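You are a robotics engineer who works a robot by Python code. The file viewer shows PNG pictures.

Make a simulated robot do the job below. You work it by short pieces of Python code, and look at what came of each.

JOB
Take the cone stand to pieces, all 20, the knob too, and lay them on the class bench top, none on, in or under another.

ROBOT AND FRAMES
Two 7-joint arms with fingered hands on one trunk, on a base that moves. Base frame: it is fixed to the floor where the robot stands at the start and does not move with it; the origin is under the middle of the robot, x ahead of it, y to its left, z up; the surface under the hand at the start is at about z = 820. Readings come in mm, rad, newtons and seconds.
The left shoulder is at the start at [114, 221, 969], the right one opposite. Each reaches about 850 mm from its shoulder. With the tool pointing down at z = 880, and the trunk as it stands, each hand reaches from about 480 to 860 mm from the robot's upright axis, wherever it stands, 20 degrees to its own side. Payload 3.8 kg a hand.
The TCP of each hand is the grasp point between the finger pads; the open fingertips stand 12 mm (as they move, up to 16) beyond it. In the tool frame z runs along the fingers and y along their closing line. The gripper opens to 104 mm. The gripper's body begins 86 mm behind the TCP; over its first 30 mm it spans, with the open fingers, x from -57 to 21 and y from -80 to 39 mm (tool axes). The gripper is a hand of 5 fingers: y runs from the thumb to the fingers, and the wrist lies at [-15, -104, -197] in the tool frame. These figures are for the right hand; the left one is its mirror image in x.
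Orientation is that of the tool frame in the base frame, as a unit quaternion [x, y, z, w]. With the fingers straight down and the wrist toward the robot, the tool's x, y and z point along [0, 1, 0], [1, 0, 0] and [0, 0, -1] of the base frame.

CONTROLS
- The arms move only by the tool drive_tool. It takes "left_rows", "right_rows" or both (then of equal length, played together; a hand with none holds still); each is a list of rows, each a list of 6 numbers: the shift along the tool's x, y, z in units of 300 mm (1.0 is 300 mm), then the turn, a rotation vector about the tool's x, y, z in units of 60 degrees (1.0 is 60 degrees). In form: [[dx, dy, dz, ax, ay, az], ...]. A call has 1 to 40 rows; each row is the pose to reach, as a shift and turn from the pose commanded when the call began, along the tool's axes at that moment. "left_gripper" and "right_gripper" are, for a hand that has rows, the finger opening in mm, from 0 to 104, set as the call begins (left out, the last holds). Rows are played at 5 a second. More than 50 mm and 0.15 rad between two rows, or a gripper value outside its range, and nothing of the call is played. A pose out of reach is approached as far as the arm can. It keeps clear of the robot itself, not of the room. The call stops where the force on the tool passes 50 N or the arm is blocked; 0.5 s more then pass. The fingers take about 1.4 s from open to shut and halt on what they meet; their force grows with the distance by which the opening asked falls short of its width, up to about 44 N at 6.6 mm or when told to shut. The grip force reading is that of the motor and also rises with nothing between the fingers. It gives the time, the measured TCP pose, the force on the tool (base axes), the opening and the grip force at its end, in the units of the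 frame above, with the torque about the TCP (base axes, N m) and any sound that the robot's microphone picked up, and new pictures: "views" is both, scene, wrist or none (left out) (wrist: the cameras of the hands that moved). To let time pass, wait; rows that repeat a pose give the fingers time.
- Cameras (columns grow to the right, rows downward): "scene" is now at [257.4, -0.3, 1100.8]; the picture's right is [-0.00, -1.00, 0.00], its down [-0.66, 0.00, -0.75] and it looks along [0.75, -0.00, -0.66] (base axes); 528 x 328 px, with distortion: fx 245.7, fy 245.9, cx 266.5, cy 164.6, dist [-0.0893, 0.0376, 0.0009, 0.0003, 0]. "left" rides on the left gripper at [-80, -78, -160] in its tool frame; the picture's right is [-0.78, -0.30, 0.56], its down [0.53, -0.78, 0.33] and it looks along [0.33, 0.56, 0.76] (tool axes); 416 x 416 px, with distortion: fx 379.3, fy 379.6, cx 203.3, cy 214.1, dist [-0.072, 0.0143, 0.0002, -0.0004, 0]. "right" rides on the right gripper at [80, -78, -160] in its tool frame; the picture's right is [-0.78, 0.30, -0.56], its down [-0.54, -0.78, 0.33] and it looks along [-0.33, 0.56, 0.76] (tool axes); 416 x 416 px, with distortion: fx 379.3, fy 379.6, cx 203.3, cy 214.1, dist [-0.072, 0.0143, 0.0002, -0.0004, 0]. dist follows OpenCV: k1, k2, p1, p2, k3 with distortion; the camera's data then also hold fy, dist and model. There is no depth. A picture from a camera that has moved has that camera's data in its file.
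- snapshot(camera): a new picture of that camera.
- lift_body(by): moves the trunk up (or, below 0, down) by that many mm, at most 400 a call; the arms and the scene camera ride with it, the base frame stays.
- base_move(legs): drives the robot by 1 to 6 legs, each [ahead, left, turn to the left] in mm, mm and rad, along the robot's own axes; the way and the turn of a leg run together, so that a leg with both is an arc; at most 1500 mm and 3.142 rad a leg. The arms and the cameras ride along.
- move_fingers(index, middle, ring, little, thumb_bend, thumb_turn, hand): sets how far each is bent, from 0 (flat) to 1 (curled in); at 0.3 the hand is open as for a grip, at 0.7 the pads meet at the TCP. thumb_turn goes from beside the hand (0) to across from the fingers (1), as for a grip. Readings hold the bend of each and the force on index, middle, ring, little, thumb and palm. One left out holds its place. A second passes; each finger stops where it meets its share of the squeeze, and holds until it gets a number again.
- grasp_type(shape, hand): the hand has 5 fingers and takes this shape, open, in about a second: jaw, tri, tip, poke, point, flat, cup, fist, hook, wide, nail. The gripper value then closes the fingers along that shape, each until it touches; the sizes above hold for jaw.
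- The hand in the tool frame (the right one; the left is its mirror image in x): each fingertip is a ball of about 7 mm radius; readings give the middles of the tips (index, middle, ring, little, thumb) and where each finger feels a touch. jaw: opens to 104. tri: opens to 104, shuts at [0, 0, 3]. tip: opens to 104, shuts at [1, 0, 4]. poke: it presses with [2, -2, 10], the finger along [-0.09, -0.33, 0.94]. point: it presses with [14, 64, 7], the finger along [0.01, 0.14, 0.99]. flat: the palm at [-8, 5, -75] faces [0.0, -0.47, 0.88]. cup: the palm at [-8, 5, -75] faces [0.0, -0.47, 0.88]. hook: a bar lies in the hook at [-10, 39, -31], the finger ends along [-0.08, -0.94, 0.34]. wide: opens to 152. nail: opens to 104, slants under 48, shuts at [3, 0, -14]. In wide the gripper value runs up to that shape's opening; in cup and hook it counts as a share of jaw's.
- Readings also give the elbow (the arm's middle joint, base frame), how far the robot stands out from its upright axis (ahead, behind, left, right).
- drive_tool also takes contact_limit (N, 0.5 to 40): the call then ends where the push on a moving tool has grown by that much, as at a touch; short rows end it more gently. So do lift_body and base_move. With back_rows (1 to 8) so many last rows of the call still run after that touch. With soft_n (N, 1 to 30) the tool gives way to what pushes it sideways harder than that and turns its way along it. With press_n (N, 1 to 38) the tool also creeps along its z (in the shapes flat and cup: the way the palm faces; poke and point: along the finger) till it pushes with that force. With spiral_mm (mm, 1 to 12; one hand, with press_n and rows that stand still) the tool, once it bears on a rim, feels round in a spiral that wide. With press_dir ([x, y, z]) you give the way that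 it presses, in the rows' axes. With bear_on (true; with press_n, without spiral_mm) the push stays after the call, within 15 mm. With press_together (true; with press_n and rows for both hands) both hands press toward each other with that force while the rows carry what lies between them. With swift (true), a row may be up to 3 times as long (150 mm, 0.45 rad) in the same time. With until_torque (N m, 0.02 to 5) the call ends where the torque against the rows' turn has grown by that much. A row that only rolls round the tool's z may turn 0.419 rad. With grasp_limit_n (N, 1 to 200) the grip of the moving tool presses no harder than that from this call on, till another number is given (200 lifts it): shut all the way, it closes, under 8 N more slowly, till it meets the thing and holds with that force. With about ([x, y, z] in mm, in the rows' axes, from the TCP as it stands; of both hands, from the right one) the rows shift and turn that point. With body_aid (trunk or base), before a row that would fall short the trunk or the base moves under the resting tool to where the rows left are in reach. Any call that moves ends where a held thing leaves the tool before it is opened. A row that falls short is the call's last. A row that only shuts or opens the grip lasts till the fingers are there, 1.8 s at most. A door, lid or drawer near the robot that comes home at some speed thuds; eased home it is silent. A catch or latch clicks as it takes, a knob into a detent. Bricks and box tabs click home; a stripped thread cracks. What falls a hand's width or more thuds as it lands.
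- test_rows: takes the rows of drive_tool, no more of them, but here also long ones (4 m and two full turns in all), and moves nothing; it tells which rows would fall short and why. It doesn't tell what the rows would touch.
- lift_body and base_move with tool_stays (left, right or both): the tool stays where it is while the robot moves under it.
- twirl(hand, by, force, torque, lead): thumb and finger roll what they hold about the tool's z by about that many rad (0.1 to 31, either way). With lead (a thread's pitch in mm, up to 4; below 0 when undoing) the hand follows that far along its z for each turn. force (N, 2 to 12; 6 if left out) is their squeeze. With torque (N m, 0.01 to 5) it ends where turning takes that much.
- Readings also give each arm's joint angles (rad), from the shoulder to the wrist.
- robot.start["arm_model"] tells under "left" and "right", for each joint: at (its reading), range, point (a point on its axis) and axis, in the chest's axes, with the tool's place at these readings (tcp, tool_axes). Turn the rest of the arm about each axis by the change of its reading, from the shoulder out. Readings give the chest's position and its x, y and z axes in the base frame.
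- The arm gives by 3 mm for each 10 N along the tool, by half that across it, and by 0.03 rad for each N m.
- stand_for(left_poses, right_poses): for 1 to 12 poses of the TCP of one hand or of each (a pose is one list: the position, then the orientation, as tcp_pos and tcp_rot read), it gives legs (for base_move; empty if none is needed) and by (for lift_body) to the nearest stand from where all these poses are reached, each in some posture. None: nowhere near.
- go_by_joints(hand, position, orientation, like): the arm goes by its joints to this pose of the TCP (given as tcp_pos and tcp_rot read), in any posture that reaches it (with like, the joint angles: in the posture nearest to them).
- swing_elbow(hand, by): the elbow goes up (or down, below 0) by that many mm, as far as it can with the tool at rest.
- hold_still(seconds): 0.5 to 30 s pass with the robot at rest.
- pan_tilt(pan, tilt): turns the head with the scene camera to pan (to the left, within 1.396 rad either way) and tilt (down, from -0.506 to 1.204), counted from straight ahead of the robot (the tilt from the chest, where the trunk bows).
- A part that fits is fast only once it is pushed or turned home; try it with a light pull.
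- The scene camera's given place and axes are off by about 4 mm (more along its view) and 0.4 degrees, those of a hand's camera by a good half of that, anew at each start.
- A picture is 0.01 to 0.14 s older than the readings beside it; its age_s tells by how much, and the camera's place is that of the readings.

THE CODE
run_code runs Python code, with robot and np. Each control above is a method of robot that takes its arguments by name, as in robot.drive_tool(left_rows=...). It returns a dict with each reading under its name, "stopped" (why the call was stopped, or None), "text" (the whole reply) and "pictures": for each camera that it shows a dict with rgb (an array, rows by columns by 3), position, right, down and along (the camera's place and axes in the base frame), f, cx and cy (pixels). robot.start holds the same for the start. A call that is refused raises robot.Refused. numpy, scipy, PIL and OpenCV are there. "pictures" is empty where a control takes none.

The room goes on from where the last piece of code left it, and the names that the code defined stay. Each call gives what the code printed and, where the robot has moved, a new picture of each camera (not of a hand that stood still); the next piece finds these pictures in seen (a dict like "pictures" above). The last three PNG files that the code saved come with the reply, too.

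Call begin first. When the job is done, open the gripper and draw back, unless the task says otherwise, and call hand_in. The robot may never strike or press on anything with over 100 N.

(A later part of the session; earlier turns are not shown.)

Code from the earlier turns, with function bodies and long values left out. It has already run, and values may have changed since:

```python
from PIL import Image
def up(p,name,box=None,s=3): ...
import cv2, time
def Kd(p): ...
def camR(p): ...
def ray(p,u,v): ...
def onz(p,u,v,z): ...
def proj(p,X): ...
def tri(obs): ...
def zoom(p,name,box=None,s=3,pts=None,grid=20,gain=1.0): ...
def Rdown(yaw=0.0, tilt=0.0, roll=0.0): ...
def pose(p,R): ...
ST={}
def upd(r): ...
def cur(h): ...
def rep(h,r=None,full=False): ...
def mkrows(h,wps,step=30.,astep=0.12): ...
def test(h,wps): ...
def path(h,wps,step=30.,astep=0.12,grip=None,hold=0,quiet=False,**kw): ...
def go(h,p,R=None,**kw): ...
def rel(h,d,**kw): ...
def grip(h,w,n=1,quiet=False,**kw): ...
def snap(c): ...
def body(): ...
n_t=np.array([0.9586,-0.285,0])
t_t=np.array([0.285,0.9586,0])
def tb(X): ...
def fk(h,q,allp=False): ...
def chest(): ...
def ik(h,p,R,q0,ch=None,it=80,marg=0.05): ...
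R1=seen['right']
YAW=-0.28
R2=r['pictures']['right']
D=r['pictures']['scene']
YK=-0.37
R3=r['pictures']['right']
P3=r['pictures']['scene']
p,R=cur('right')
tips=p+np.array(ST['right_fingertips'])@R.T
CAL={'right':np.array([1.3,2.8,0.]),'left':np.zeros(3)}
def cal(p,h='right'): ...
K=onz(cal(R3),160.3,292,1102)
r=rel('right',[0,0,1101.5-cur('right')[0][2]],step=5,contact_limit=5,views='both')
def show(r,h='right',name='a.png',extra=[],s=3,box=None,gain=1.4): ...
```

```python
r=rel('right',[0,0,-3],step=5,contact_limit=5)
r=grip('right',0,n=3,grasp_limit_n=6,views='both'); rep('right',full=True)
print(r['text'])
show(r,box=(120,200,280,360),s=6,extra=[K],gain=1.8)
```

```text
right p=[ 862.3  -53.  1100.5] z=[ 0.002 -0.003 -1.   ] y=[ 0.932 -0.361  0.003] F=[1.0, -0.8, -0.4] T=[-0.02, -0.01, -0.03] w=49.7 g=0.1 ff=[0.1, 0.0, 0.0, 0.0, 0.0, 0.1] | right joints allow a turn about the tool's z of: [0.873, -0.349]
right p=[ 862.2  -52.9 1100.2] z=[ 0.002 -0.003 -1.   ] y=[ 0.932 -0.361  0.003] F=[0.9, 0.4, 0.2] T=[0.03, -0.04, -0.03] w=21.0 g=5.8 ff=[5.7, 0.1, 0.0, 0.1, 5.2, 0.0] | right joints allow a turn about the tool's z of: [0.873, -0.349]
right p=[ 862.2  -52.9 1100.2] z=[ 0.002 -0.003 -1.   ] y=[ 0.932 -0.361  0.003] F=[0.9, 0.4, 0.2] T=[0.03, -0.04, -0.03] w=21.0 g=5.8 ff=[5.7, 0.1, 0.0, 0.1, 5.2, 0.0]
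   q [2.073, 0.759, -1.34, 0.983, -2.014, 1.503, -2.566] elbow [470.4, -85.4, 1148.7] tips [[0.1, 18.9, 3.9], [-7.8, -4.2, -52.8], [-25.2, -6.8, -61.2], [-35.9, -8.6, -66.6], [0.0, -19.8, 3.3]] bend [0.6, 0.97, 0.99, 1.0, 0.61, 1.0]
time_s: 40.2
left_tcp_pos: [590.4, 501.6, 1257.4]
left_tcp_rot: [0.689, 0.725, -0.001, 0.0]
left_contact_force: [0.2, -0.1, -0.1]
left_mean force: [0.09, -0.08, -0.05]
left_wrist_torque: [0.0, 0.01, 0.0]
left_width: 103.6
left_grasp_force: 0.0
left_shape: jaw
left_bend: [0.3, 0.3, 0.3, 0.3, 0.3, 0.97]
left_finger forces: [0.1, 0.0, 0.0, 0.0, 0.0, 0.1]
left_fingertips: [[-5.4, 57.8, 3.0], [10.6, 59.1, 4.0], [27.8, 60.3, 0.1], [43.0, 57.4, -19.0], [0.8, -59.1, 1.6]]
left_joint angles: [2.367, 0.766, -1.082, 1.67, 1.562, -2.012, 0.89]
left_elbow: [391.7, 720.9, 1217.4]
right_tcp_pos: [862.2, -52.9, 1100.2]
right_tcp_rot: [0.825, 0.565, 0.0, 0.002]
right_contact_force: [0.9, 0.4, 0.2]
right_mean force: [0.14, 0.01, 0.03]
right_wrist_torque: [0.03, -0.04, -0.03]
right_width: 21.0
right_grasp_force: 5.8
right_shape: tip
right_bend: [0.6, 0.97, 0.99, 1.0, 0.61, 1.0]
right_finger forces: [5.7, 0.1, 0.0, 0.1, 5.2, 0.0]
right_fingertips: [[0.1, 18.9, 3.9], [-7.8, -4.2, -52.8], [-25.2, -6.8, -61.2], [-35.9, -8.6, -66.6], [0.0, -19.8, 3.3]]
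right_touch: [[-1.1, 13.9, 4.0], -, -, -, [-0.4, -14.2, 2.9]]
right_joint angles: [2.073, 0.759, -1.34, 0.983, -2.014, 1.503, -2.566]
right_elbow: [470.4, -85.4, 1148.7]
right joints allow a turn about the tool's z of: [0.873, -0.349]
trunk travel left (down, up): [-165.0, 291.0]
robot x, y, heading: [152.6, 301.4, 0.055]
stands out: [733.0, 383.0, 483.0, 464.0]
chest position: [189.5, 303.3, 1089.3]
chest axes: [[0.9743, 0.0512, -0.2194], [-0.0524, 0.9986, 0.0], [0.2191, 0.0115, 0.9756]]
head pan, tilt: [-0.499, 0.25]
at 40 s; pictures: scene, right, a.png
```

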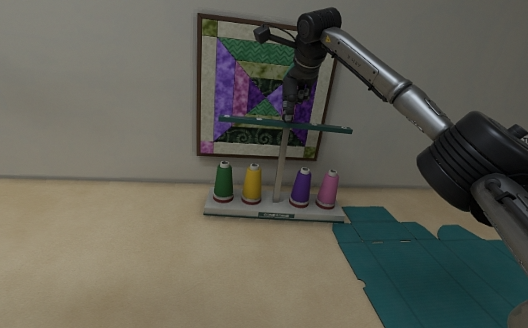

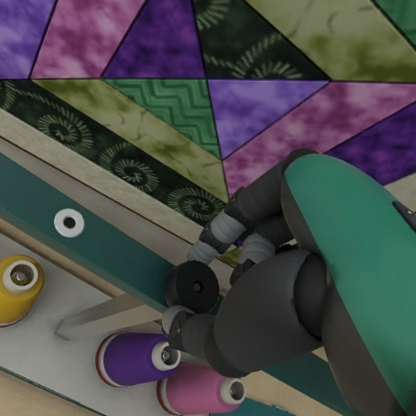

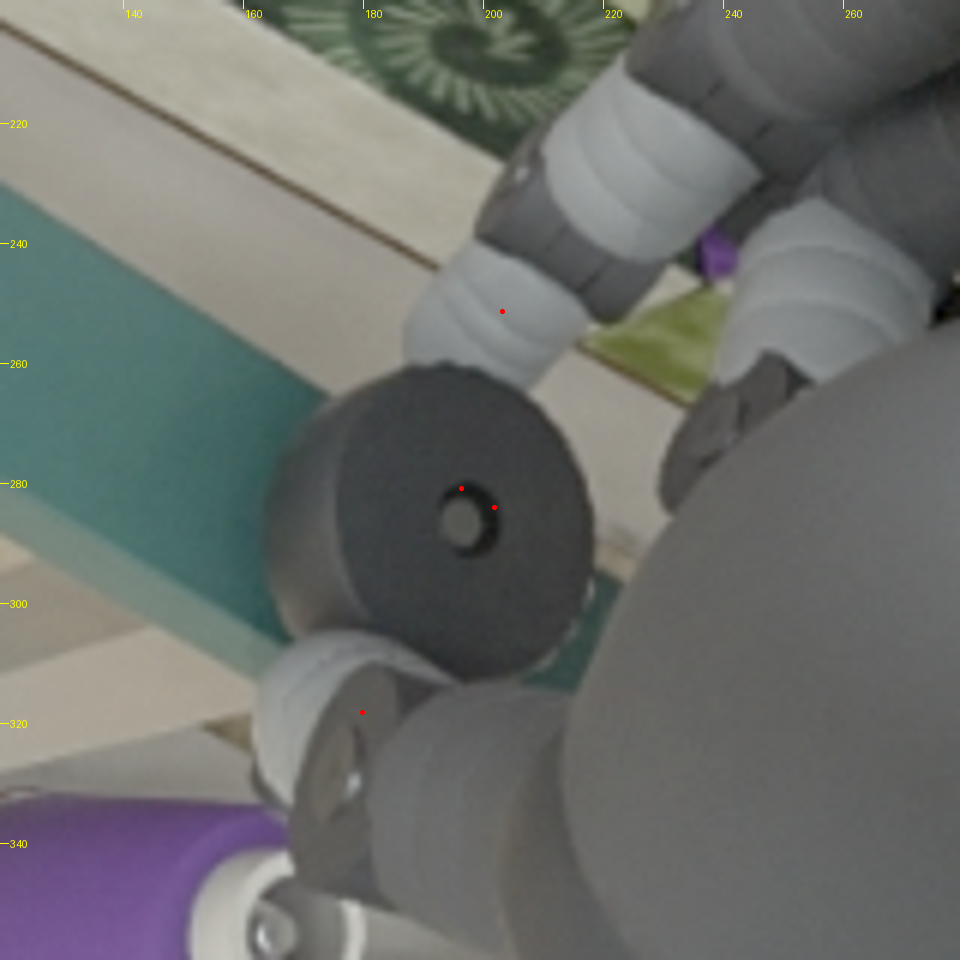

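```python
r=upd(robot.twirl(hand='right',by=-6.3,force=8,lead=-1.0)); rep('right',r,True)
pic=snap('right'); show(pic,box=(120,200,280,360),s=6,extra=[K],gain=1.8)
```

```text
right p=[ 863.6  -53.3 1100.3] z=[-0.005  0.004 -1.   ] y=[ 0.932 -0.361 -0.006] F=[-0.2, 0.7, -0.4] T=[0.0, 0.01, -0.01] w=31.0 g=0.0 ff=[0.1, 0.0, 0.0, 0.0, 0.1, 0.0] | fingers rolled: -3.665 | strokes: 7
   q [2.087, 0.754, -1.363, 0.972, -1.993, 1.501, -2.566] elbow [469.6, -84.6, 1157.4] tips [[0.2, 23.1, 3.5], [-8.9, -3.9, -46.7], [-24.7, -6.7, -56.7], [-36.2, -7.5, -61.9], [0.2, -22.7, 2.9]] bend [0.57, 0.93, 0.95, 0.96, 0.59, 1.0]
at 103 s; pictures: scene, right, a.png
```

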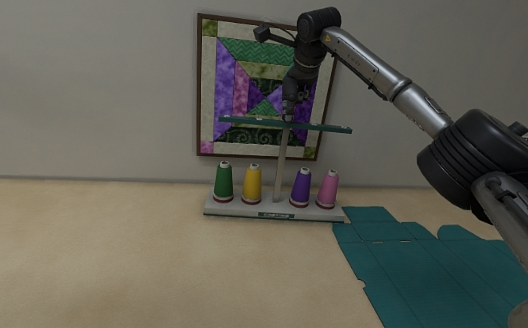

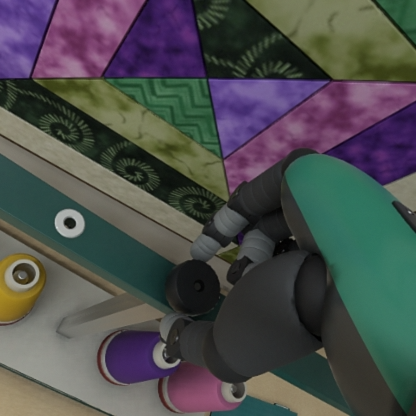

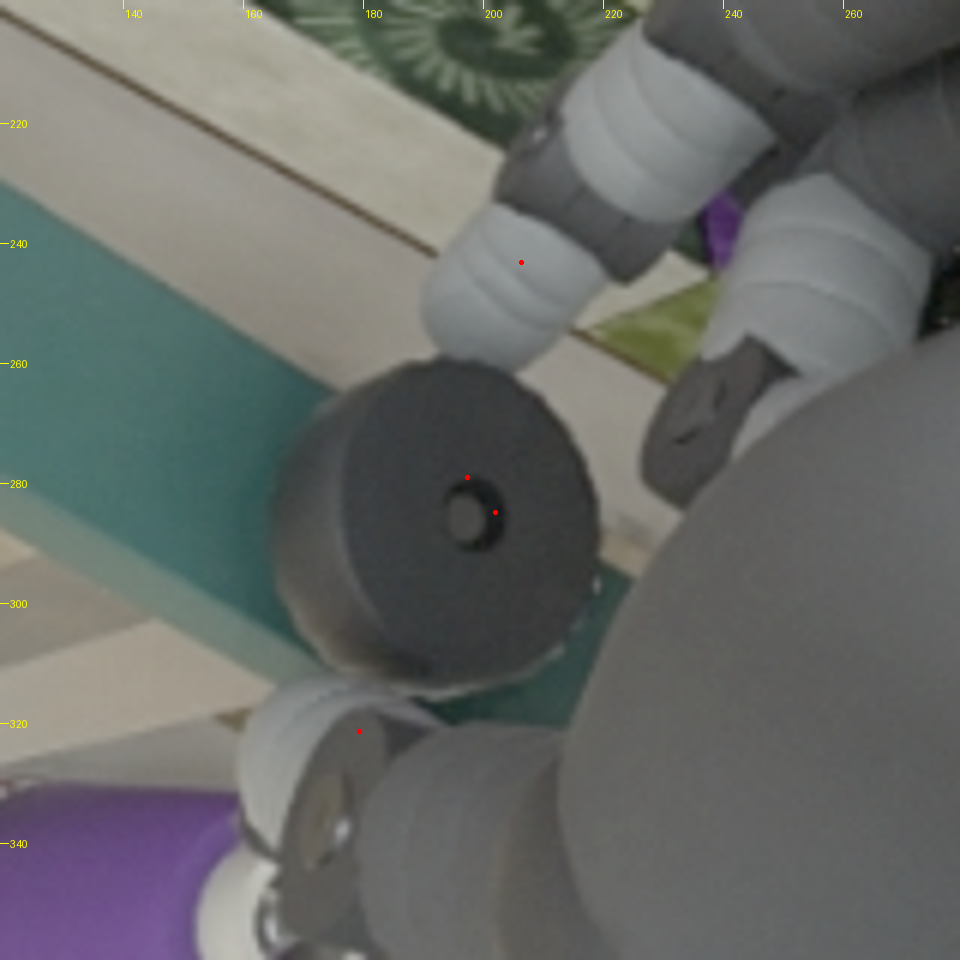

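```python
t0=time.time(); tot=-3.665; ims=[]
for i in range(2):
    r=upd(robot.twirl(hand='right',by=-20,force=8,lead=-1.0)); rep('right',r); print(time.time()-t0, ST['time_s'])
    pic=snap('right'); ims.append(zoom(pic,None,box=(140,230,250,340),s=5,gain=1.8))
    if r['stopped'] or ST['right_grasp_force']>1: break
def side(ims,name):
    W=sum(i.width for i in ims);H=max(i.height for i in ims);o=Image.new('RGB',(W,H));x=0
    for i in ims: o.paste(i,(x,0));x+=i.width
    o.save(name)
side(ims,'a.png')
```

```text
right p=[ 864.4  -53.5 1099.7] z=[-0.015  0.007 -1.   ] y=[ 0.935 -0.355 -0.016] F=[-0.1, -0.1, -0.2] T=[-0.02, 0.02, -0.01] w=32.6 g=0.1 ff=[0.0, 0.0, 0.1, 0.0, 0.0, 0.1] | fingers rolled: -3.665 | strokes: 7
260.08717584609985 169.3
right p=[ 865.7  -50.4 1100.6] z=[-0.031 -0.007 -0.999] y=[ 0.941 -0.336 -0.027] F=[0.4, -0.1, 0.2] T=[0.0, -0.04, 0.01] w=29.1 g=0.1 ff=[0.1, 0.1, 0.0, 0.0, 0.1, 0.0] | fingers rolled: -3.665 | strokes: 7
541.5892684459686 233.3
at 233 s; pictures: scene, a.png
```

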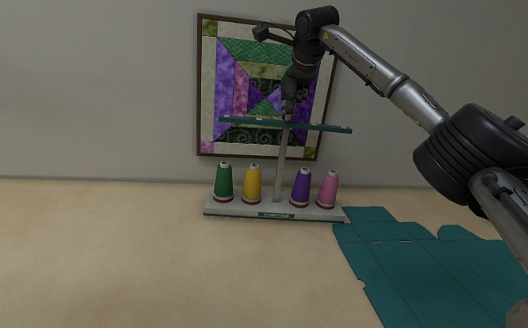

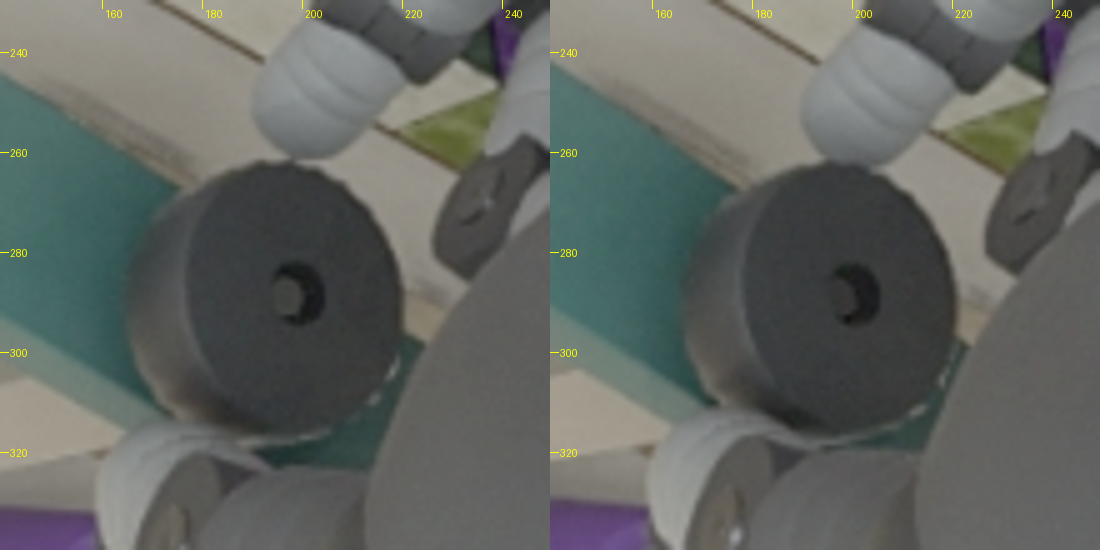

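```python
t0=time.time()
r=grip('right',38,quiet=True)
r=go('right',[862.0,-53.2,1102.0],Rdown(-0.1),step=5)
def raw(h,rows,quiet=False,**kw):
    rr=[[float(x) for x in np.r_[np.array(a[:3])/300,np.array(a[3:])/(np.pi/3)]] for a in rows]
    a={h+'_rows':rr}
    if 'grip' in kw: a[h+'_gripper']=float(kw.pop('grip'))
    r=upd(robot.drive_tool(**a,**kw))
    if not quiet or r.get('stopped'): rep(h,r)
    return r
ims=[]
for k in range(3):
    pic=snap('right'); ims.append(zoom(pic,None,box=(140,230,250,340),s=3.5,gain=1.8))
    if k<2: r=raw('right',[[0,0,0,0,0,0.175*i] for i in (1,2,3)])
side(ims,'a.png'); print(time.time()-t0,ST['time_s'])
```

```text
right p=[ 861.2  -53.7 1101.8] z=[ 0.006 -0.003 -1.   ] y=[ 0.995 -0.097  0.006] F=[0.4, 0.6, 0.3] T=[0.01, -0.01, 0.0] w=36.2 g=0.1 ff=[0.0, 0.0, 0.0, 0.0, 0.0, 0.0] | right joints allow a turn about the tool's z of: [1.222, 0.0]
right p=[ 861.1  -54.3 1102.6] z=[ 0.001 -0.006 -1.   ] y=[ 0.811 -0.586  0.004] F=[0.1, 0.7, 0.8] T=[-0.02, 0.03, 0.0] w=36.2 g=0.1 ff=[0.0, 0.0, 0.0, 0.1, 0.1, 0.0] | right joints allow a turn about the tool's z of: [0.698, -0.524]
right p=[ 860.8  -54.  1102.3] z=[ 0.001 -0.004 -1.   ] y=[ 0.405 -0.914  0.004] F=[0.3, -0.2, -0.2] T=[0.01, -0.01, 0.01] w=36.2 g=0.0 ff=[0.0, 0.0, 0.0, 0.1, 0.1, 0.0] | right joints allow a turn about the tool's z of: [0.175, -1.047]
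8.18389105796814 237.1
at 237 s; pictures: scene, right, a.png
```

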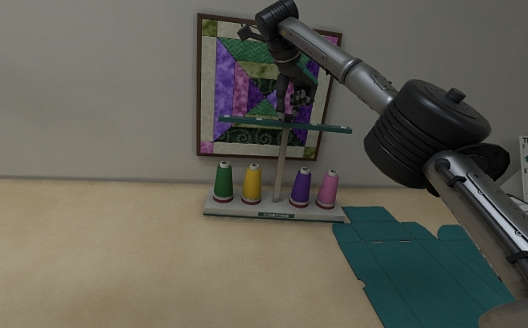

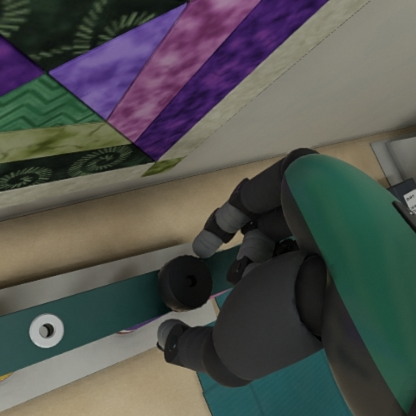

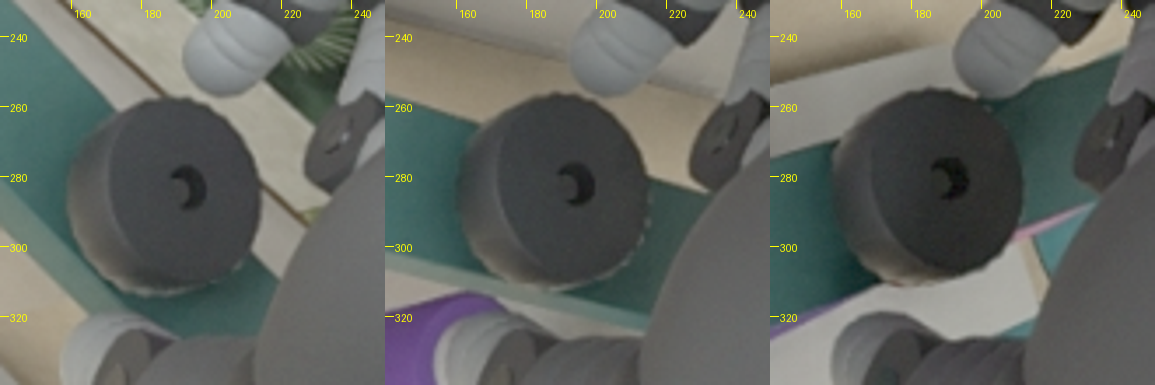

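```python
t0=time.time()
r=raw('right',[[1.2,1.2,0,0,0,0]]*1,quiet=True,grip=34)
def stroke(v=False):
    r=grip('right',0,n=1,grasp_limit_n=8,quiet=not v); w0=ST['right_width']
    if v: print(ST['right_touch'],ST['right_fingertips'],ST['time_s'])
    r=raw('right',[[0,0,-0.17*i/4,0,0,-1.05*i/4] for i in (1,2,3,4)],quiet=not v)
    if v: print(ST['right_touch'],ST['right_fingertips'],ST['time_s'])
    return r,w0
def back(v=False):
    grip('right',34,n=1,quiet=not v)
    return raw('right',[[0,0,0,0,0,1.05*i/3] for i in (1,2,3)],quiet=not v)
stroke(True)
pic=snap('right'); zoom(pic,'a.png',box=(140,230,250,340),s=6,gain=1.8)
print(time.time()-t0,ST['time_s'])
```

```text
right p=[ 862.5  -54.4 1102.5] z=[ 0.001 -0.004 -1.   ] y=[ 0.405 -0.914  0.004] F=[-0.7, 0.1, 0.2] T=[-0.04, 0.04, -0.06] w=23.3 g=7.6 ff=[7.7, 0.0, 0.0, 0.0, 7.7, 0.0] | right joints allow a turn about the tool's z of: [0.0, -1.047]
[[1.4, 15.4, 3.4], None, None, None, [0.0, -13.8, 2.5]] [[0.9, 18.7, 3.6], [-8.8, -4.4, -53.3], [-24.2, -6.8, -60.6], [-35.6, -8.7, -67.0], [-0.4, -19.4, 3.5]] 239.0
right p=[ 861.7  -56.  1103.7] z=[ 0.004 -0.007 -1.   ] y=[ 0.995 -0.097  0.005] F=[0.1, -1.1, 1.2] T=[-0.01, -0.02, -0.01] w=23.0 g=8.7 ff=[7.7, 0.0, 0.0, 0.1, 7.4, 0.0] | right joints allow a turn about the tool's z of: [1.222, 0.0]
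[[1.6, 15.5, 3.6], None, None, None, [0.2, -13.7, 2.3]] [[0.9, 18.7, 3.6], [-8.7, -2.5, -59.3], [-24.7, -4.5, -65.2], [-38.0, -4.9, -72.2], [-0.4, -19.4, 3.5]] 240.3
15.314565181732178 240.3
at 240 s; pictures: scene, right, a.png
```

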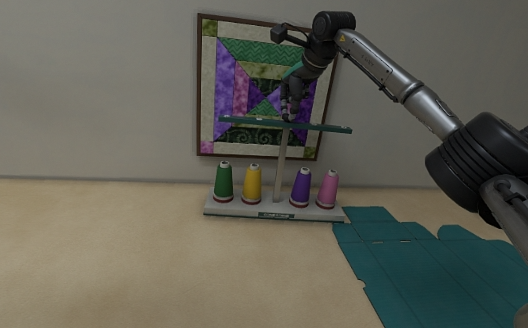

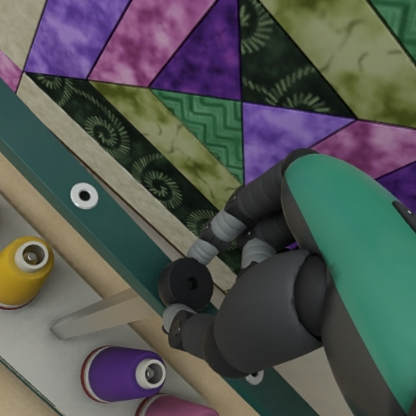

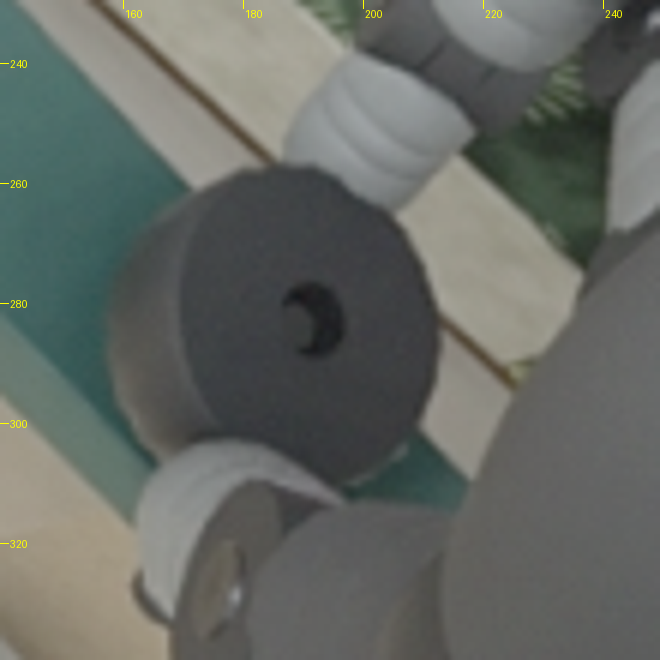

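```python
t0=time.time()
def ctr():
    T=ST['right_touch'];F=ST['right_fingertips']
    if T[0] is None or T[4] is None: return None
    return np.round([F[0][0]+(T[0][0]-F[0][0])*19/4.5,F[4][0]+(T[4][0]-F[4][0])*19/5.3,F[0][1]+F[4][1]],1)
grip('right',34,quiet=True); raw('right',[[1.5,0,0,0,0,1.05*i/3] for i in (1,2,3)],quiet=True)
for k in range(12):
    r,w0=stroke(); print(k,w0,ST['right_width'],ST['right_tcp_pos'],ST['right_contact_force'],ctr())
    if r['stopped'] or np.linalg.norm(ST['right_contact_force'])>5 or ST['right_width']<20: break
    if k<11: back()
pic=snap('right'); a=zoom(pic,None,box=(40,170,250,360),s=3,gain=1.8)
r=raw('right',[[0,0,-1.5,0,0,0]]*4); print(ST['right_mean force'])
pic=snap('right'); b=zoom(pic,None,box=(40,170,250,360),s=3,gain=1.8); side([a,b],'a.png')
r=raw('right',[[0,0,1.5,0,0,0]]*3); print(ST['right_mean force'])
print(time.time()-t0,ST['time_s'])
```

```text
0 24.1 23.1 [862.0, -54.3, 1102.5] [0.5, -1.2, -0.2] [-5.1  4.7 -1. ]
1 22.5 22.2 [862.3, -54.2, 1104.3] [0.6, -2.5, 0.4] [-5.1 -1.3  1.5]
2 22.9 21.7 [861.7, -53.3, 1103.7] [0.6, -3.0, -0.6] [-5.1 -2.3 -0.6]
3 24.8 24.1 [860.7, -54.1, 1103.4] [-3.7, -1.8, 0.2] [3.4 1.7 3.7]
4 22.4 22.6 [861.4, -54.1, 1103.8] [-0.5, -1.4, -0.2] [-2.2 -3.5  1. ]
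5 23.6 23.2 [862.8, -54.0, 1103.6] [1.1, -2.0, -1.5] [ 0.5 -0.4  0.6]
6 26.3 25.3 [859.1, -53.5, 1104.9] [-3.1, -1.9, 0.4] [ 1.  -4.8  6.1]
7 27.9 25.3 [861.3, -52.3, 1105.1] [-4.1, -1.5, 0.0] [0.  6.1 2.4]
8 25.1 23.6 [860.5, -53.0, 1104.5] [-3.8, -1.6, -0.1] [ 1.8 -1.5  5.6]
9 28.8 28.4 [860.8, -53.7, 1105.2] [-2.9, -1.2, 0.2] [ 1.5 -3.6  4.2]
10 26.7 25.6 [861.2, -53.1, 1106.2] [-1.3, -1.5, 0.5] [2.3 2.  2.9]
11 25.8 26.4 [861.4, -54.0, 1105.1] [-0.8, -1.6, -0.9] [-5.3  1.9  1.1]
right p=[ 863.5  -53.1 1105.4] z=[ 0.  0. -1.] y=[ 0.995 -0.1    0.   ] F=[-2.7, -1.0, -2.4] T=[-0.03, -0.01, -0.03] w=25.7 g=8.2 ff=[4.4, 0.1, 0.1, 0.0, 6.9, 0.0] | right joints allow a turn about the tool's z of: [1.047, 0.0]
[-1.85, -1.25, -2.39]
right p=[ 863.3  -53.3 1105.8] z=[ 0.001 -0.001 -1.   ] y=[ 0.995 -0.1    0.001] F=[-1.0, -1.2, 1.0] T=[-0.02, -0.01, -0.04] w=25.7 g=8.2 ff=[5.4, 0.1, 0.0, 0.0, 6.7, 0.1] | right joints allow a turn about the tool's z of: [1.047, 0.0]
[-1.06, -0.8, 0.04]
291.236576795578 306.9
at 307 s; pictures: scene, right, a.png
```

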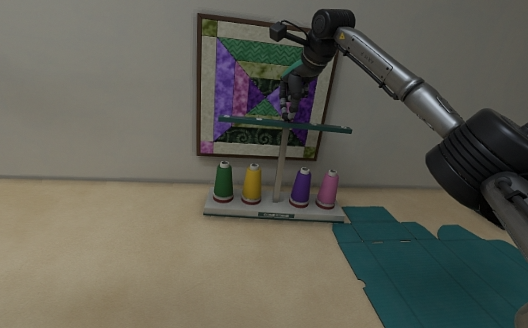

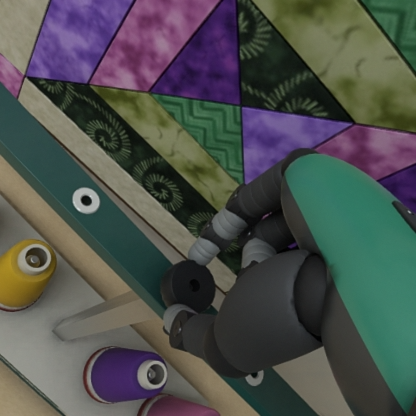

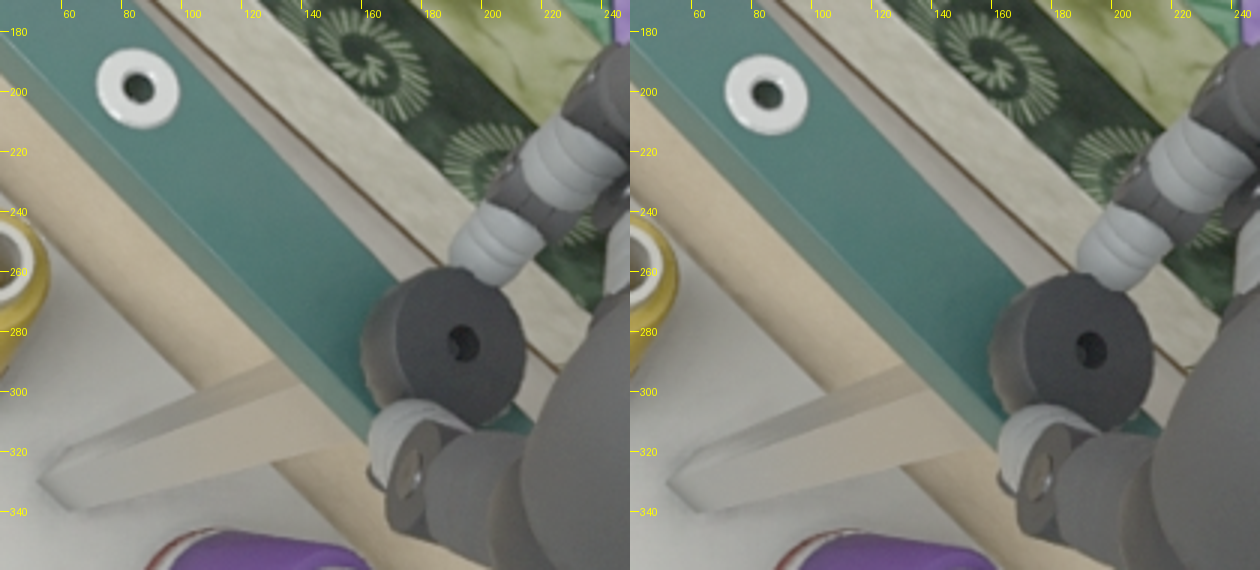

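```python
grip('right',36,quiet=True)
Ka=snap('right')
raw('right',[[0,0,0,0,0,1.05*i/3] for i in (1,2,3)],quiet=True)
Kb=snap('right')
side([zoom(Ka,None,box=(150,245,230,325),s=7,gain=2,grid=10),zoom(Kb,None,box=(150,245,230,325),s=7,gain=2,grid=10)],'a.png')
side([zoom(Ka,None,box=(55,170,115,230),s=9,gain=1.2,grid=10),zoom(Kb,None,box=(20,305,80,365),s=9,gain=1.2,grid=10)],'b.png')
```

```text
at 310 s; pictures: scene, right, a.png, b.png
```

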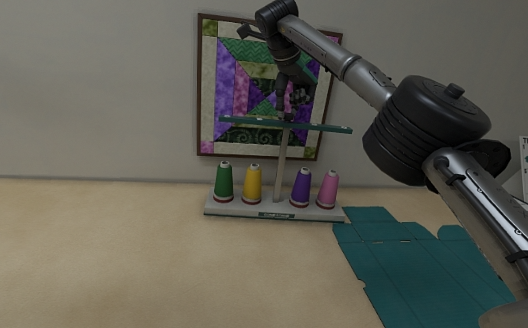

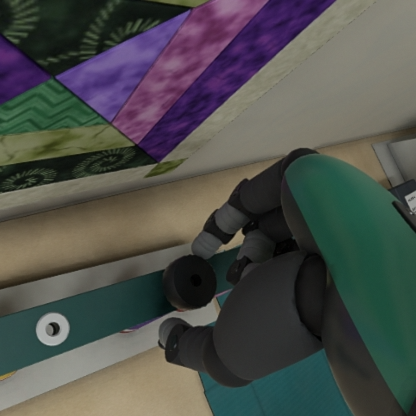

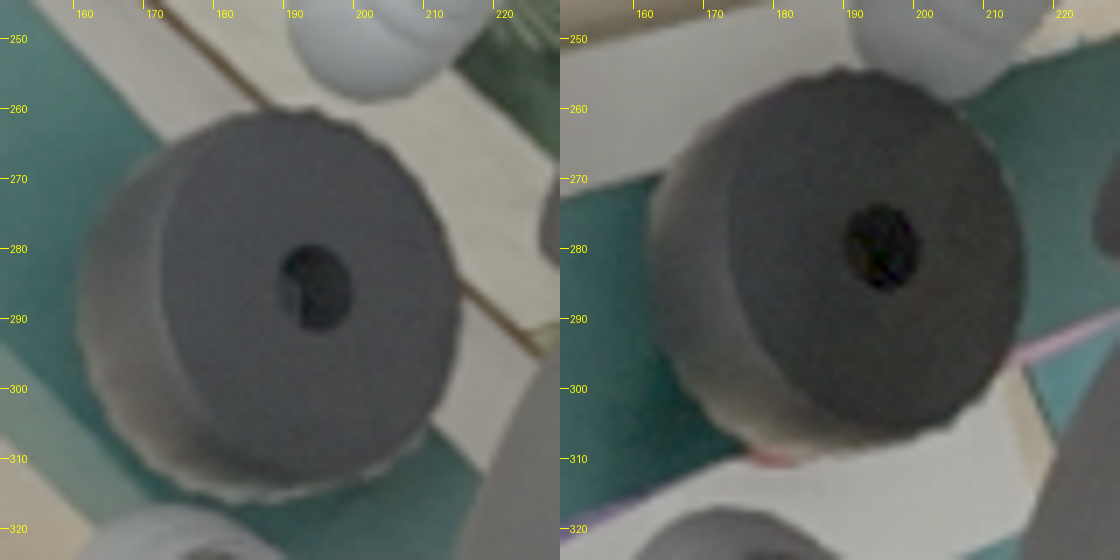

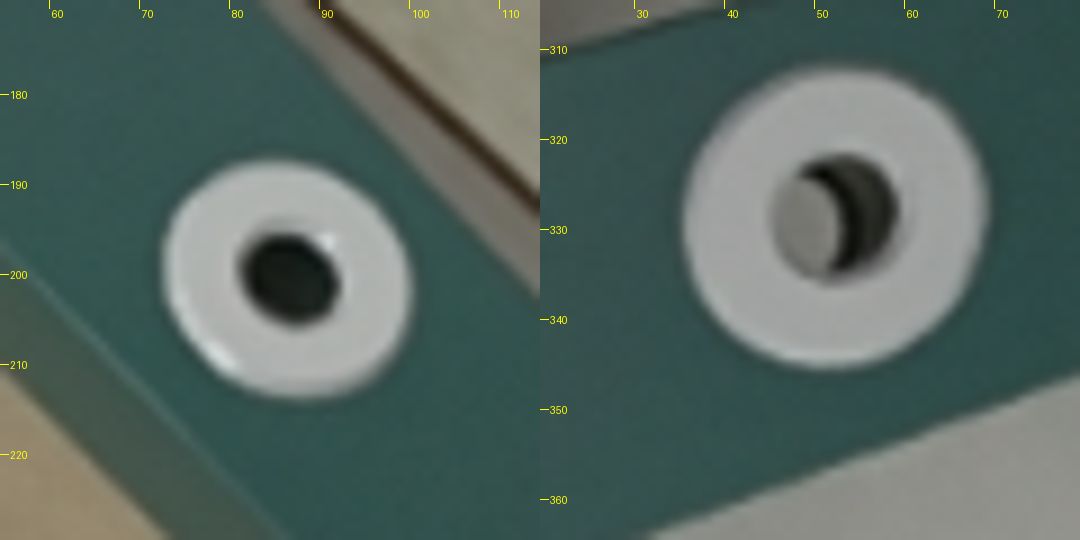

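```python
print(tri([(cal(Ka),194.7,285.6),(cal(Kb),195.5,280)]), tri([(cal(Ka),86.8,200),(cal(Kb),52.8,328.6)]))
print(cur('right')[0], Ka['position'],Kb['position'])
for z in (1102,1104,1106): print(z,onz(cal(Ka),194.7,285.6,z),onz(cal(Kb),195.5,280,z))
sc=snap('scene'); side([zoom(P3,None,box=(270,100,310,135),s=14,gain=1.8,grid=5),zoom(sc,None,box=(270,100,310,135),s=14,gain=1.8,grid=5)],'a.png')
```

```text
(array([ 861.596,  -54.542, 1102.06 ]), [array([-1.9, -0.2]), array([ 1.3, -1.3])]) (array([ 887.477,    9.658, 1082.497]), [array([-1.9, -0.4]), array([ 1.6, -1.7])])
[ 862.4  -51.4 1105.5] [ 793.6   35.6 1264.8] [ 904.9   52.6 1265.2]
1102 [ 861.975  -55.687 1102.   ] [ 861.577  -53.414 1102.   ]
1104 [ 861.109  -54.593 1104.   ] [ 862.071  -52.106 1104.   ]
1106 [ 860.243  -53.498 1106.   ] [ 862.566  -50.798 1106.   ]
at 310 s; pictures: a.png
```

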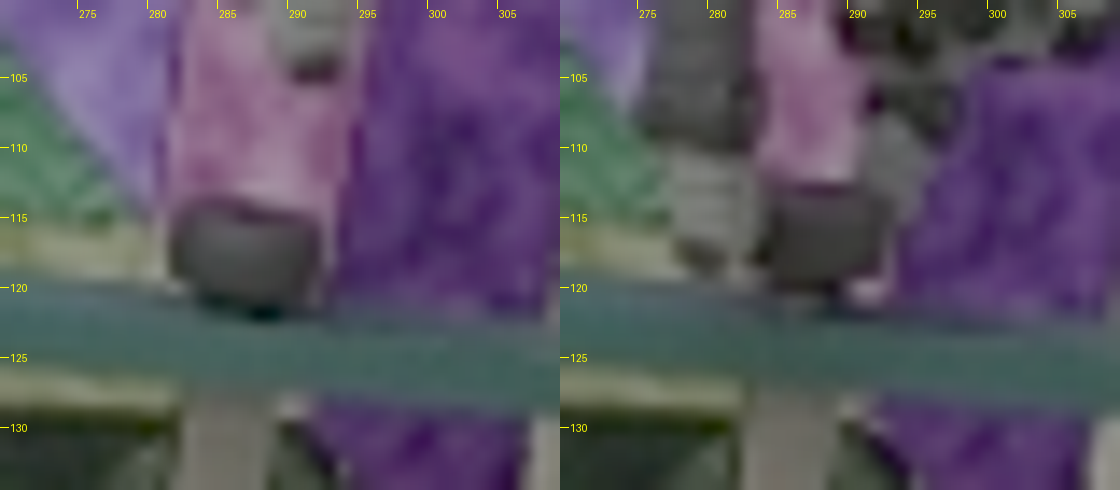

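```python
t0=time.time()
raw('right',[[0,1.2,4.0,0,0,0]],quiet=True,grip=34)
def stroke():
    r=grip('right',0,n=1,grasp_limit_n=8,quiet=True); w0=ST['right_width']
    r=raw('right',[[0,0,-0.134*i/3,0,0,-1.05*i/3] for i in (1,2,3)],quiet=True)
    return r,w0
def pulltest():
    raw('right',[[0,0,0,0,0,0]]*3,quiet=True); f0=np.array(ST['right_mean force'])
    raw('right',[[0,0,-1.5,0,0,0]]*4,quiet=True); f1=np.array(ST['right_mean force'])
    pic=snap('right')
    raw('right',[[0,0,1.5,0,0,0]]*1,quiet=True)
    print('pull',f0,f1); return f1[2]-f0[2],f1[2],pic
def turns(n):
    ims=[]
    for j in range(n):
        for k in range(6):
            r,w0=stroke()
            if k in(0,5): print(j,k,w0,ST['right_width'],ST['right_tcp_pos'],ST['right_contact_force'],ctr())
            if r['stopped'] or np.linalg.norm(ST['right_contact_force'])>6 or ST['right_width']<19: print('halt',k,ST['right_contact_force'],ST['right_width']); return ims
            if k<5: back()
        d,f,pic=pulltest(); ims.append(zoom(pic,None,box=(140,230,250,340),s=3.5,gain=1.8))
        if f>-1.0: print('free?'); return ims
        if j<n-1: back()
    return ims
ims=turns(3)
if ims: side(ims,'a.png')
print(time.time()-t0,ST['time_s'])
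```

```text
0 0 24.3 24.6 [862.0, -54.3, 1101.7] [-0.2, -3.2, 0.0] [-1.4 -3.2 -0.9]
0 5 25.8 25.9 [862.3, -54.3, 1102.4] [-2.8, -0.4, 0.4] [-3.8  1.5  1. ]
pull [-2.46  0.29 -0.06] [-1.06  0.25 -0.43]
free?
130.20484232902527 341.0
at 341 s; pictures: scene, right, a.png
```

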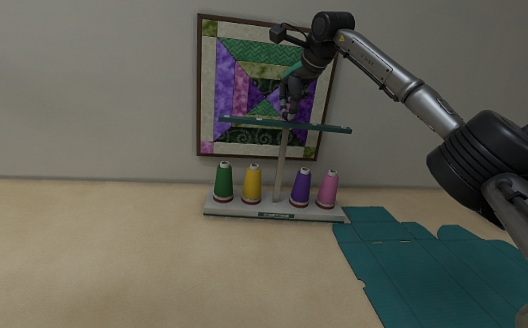

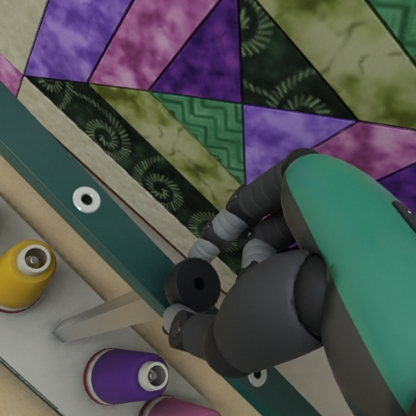

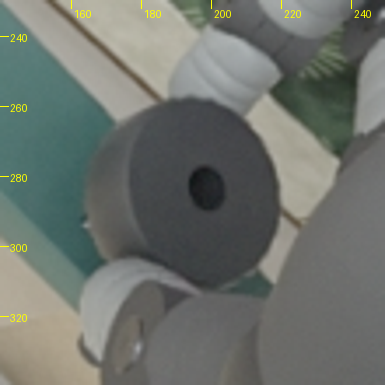

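```python
for i in range(3):
    r=raw('right',[[0,0,-2,0,0,0]]*4,contact_limit=4); print(ST['right_mean force'])
    if ST['right_mean force'][2]<-2: break
pic=snap('right'); sc=snap('scene')
side([zoom(pic,None,box=(140,230,250,340),s=5,gain=1.8),zoom(sc,None,box=(270,100,310,135),s=14,gain=1.8,grid=5)],'a.png')
```

```text
right p=[ 862.2  -53.9 1106.6] z=[ 0.006 -0.    -1.   ] y=[ 0.995 -0.103  0.006] F=[-0.4, -0.5, -0.2] T=[-0.01, -0.05, -0.01] w=25.2 g=7.6 ff=[6.4, 0.0, 0.0, 0.0, 7.1, 0.0] | right joints allow a turn about the tool's z of: [1.222, 0.0]
[-0.26, 0.37, -0.66]
right p=[ 861.5  -54.1 1107.2] z=[ 0.006 -0.    -1.   ] y=[ 0.995 -0.103  0.006] F=[-1.0, 1.1, -0.7] T=[0.01, -0.01, 0.01] w=25.2 g=7.4 ff=[6.6, 0.0, 0.1, 0.0, 7.0, 0.0] | right joints allow a turn about the tool's z of: [1.047, 0.0]
[-0.48, 0.75, -0.44]
right p=[ 862.3  -53.3 1109.2] z=[ 0.006 -0.    -1.   ] y=[ 0.995 -0.103  0.006] F=[-0.1, -0.3, -1.1] T=[0.01, -0.01, -0.01] w=25.2 g=7.9 ff=[6.6, 0.0, 0.1, 0.1, 6.9, 0.0] | right joints allow a turn about the tool's z of: [1.047, 0.0]
[-0.12, 0.15, -0.17]
at 344 s; pictures: scene, right, a.png
```

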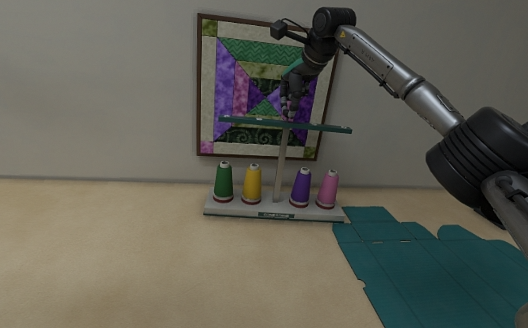

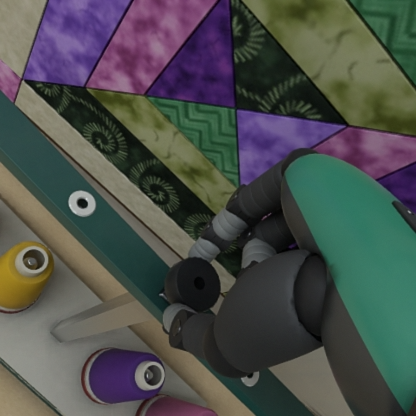

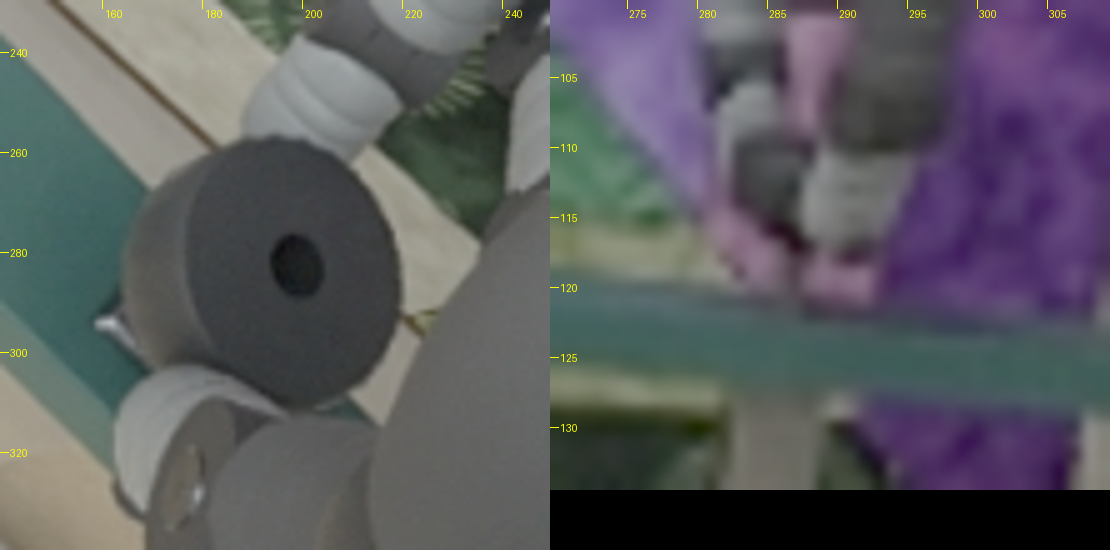

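```python
r=rel('right',[0,0,16],step=4,contact_limit=4)
r=rel('right',[0,0,30],step=10,views='both')
zoom(r['pictures']['right'],'a.png',box=(100,220,260,380),s=6,gain=1.8)
def W(n,t,z): return n*n_t+t*t_t+np.array([0,0,z])
YT=-0.289
for tg in [W(600,140,840),W(560,140,840)]:
    print(test('right',[(W(680,160,1150),Rdown(YT)),(tg+[0,0,100],None),(tg,None)])['text'].split('\n')[0])
```

```text
right p=[ 862.4  -53.7 1124.4] z=[ 0.006 -0.    -1.   ] y=[ 0.995 -0.103  0.006] F=[0.2, 0.1, -0.5] T=[0.03, 0.0, -0.01] w=25.2 g=7.5 ff=[6.7, 0.2, 0.1, 0.0, 6.7, 0.1] | right joints allow a turn about the tool's z of: [1.047, 0.0]
right p=[ 862.1  -53.2 1153.6] z=[ 0.008 -0.    -1.   ] y=[ 0.995 -0.1    0.008] F=[0.4, -0.5, 0.5] T=[0.0, -0.03, 0.0] w=25.2 g=7.7 ff=[6.7, 0.0, 0.0, 0.0, 6.8, 0.1] | right joints allow a turn about the tool's z of: [0.873, 0.0]
every row is in reach
every row is in reach
at 346 s; pictures: scene, right, a.png
```

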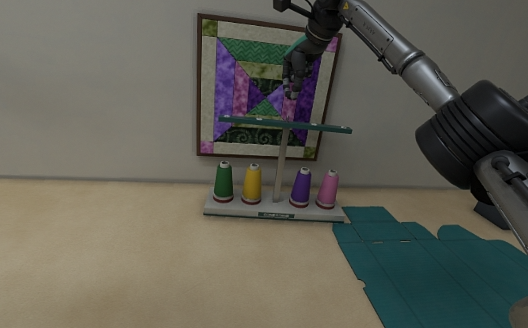

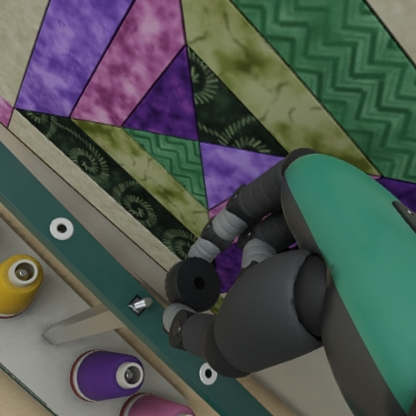

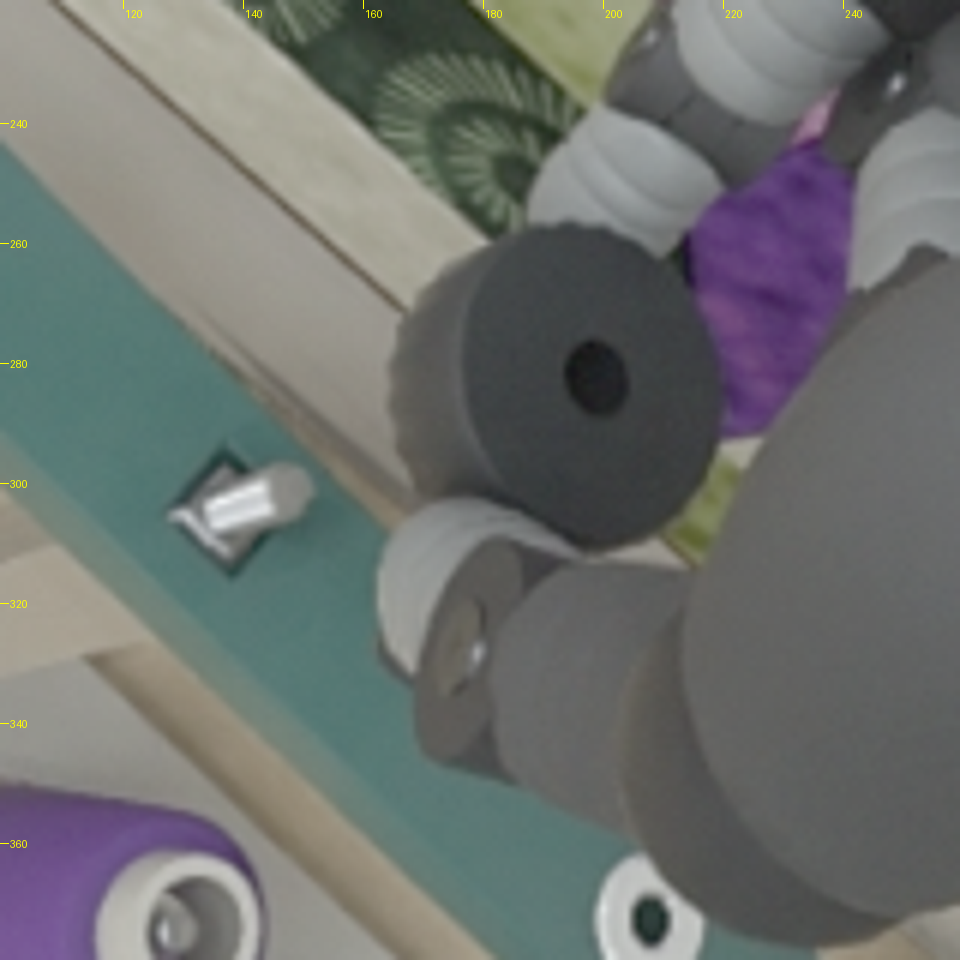

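```python
t0=time.time()
tg=W(570,140,0)
r=path('right',[(W(680,160,1150),Rdown(YT)),(tg+[0,0,960],None)]); rep('right',full=True)
r=go('right',tg+[0,0,855],Rdown(YT)); rep('right',full=True); body()
r=rel('right',[0,0,-30],step=3,contact_limit=2.5,views='both')
show(r,box=(120,200,280,360),s=5,gain=1.6); print(time.time()-t0)
```

```text
right p=[584.5 -28.7 962.8] z=[-0.004 -0.001 -1.   ] y=[ 0.958 -0.285 -0.004] F=[-0.6, -0.5, -0.7] T=[0.01, 0.0, 0.0] w=25.0 g=8.2 ff=[6.8, 0.0, 0.0, 0.0, 6.7, 0.0] | right joints allow a turn about the tool's z of: [0.698, -0.524]
right p=[584.5 -28.7 962.8] z=[-0.004 -0.001 -1.   ] y=[ 0.958 -0.285 -0.004] F=[-0.6, -0.5, -0.7] T=[0.01, 0.0, 0.0] w=25.0 g=8.2 ff=[6.8, 0.0, 0.0, 0.0, 6.7, 0.0]
   q [1.988, 1.761, -1.433, 2.431, -1.888, 1.464, -2.143] elbow [229.4, -205.3, 1077.0] tips [[0.1, 20.1, 4.0], [-8.8, -2.0, -59.6], [-25.6, -5.4, -64.9], [-37.1, -6.6, -69.2], [-0.3, -18.1, 2.5]] bend [0.6, 1.0, 1.0, 1.0, 0.61, 1.0]
right p=[587.2 -29.2 855.4] z=[-0.007  0.002 -1.   ] y=[ 0.959 -0.284 -0.007] F=[0.0, -1.1, 0.4] T=[-0.02, 0.06, -0.02] w=25.0 g=8.0 ff=[6.7, 0.0, 0.1, 0.0, 6.7, 0.0] | right joints allow a turn about the tool's z of: [5.411, -0.524]
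right p=[587.2 -29.2 855.4] z=[-0.007  0.002 -1.   ] y=[ 0.959 -0.284 -0.007] F=[0.0, -1.1, 0.4] T=[-0.02, 0.06, -0.02] w=25.0 g=8.0 ff=[6.7, 0.0, 0.1, 0.0, 6.7, 0.0]
   q [1.806, 1.801, -1.67, 2.47, -2.215, 1.204, -2.007] elbow [215.8, -206.7, 1072.7] tips [[0.1, 20.1, 4.0], [-8.8, -2.0, -59.6], [-25.6, -5.4, -64.9], [-37.1, -6.6, -69.2], [-0.3, -18.1, 2.5]] bend [0.6, 1.0, 1.0, 1.0, 0.61, 1.0]
{'robot x, y, heading': [152.6, 301.4, 0.055], 'stands out': [521.0, 383.0, 481.0, 580.0], 'chest position': [189.6, 303.9, 1085.0], 'trunk travel left (down, up)': [-166.0, 290.0], 'head pan, tilt': [-0.499, 0.25]} [0.9731, 0.051, -0.2245]
right p=[588.  -28.8 834.2] z=[-0.004 -0.001 -1.   ] y=[ 0.959 -0.284 -0.004] F=[0.9, 0.2, 0.1] T=[-0.01, -0.01, 0.0] w=25.3 g=8.1 ff=[7.2, 0.1, 0.0, 0.0, 7.1, 0.0] STOPPED: stopped in row 10 (right hand): the force on the tool changed by as much as was asked; the commanded pose now lies on the row's line, as far along as the tool got | right joints allow a turn about the tool's z of: [5.411, -0.524] | stopped in row 10 (right hand): the force on the tool changed by as much as was asked; the commanded pose now lies on the row's line, as far along as the tool got
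14.356775283813477
at 353 s; pictures: scene, right, a.png
```

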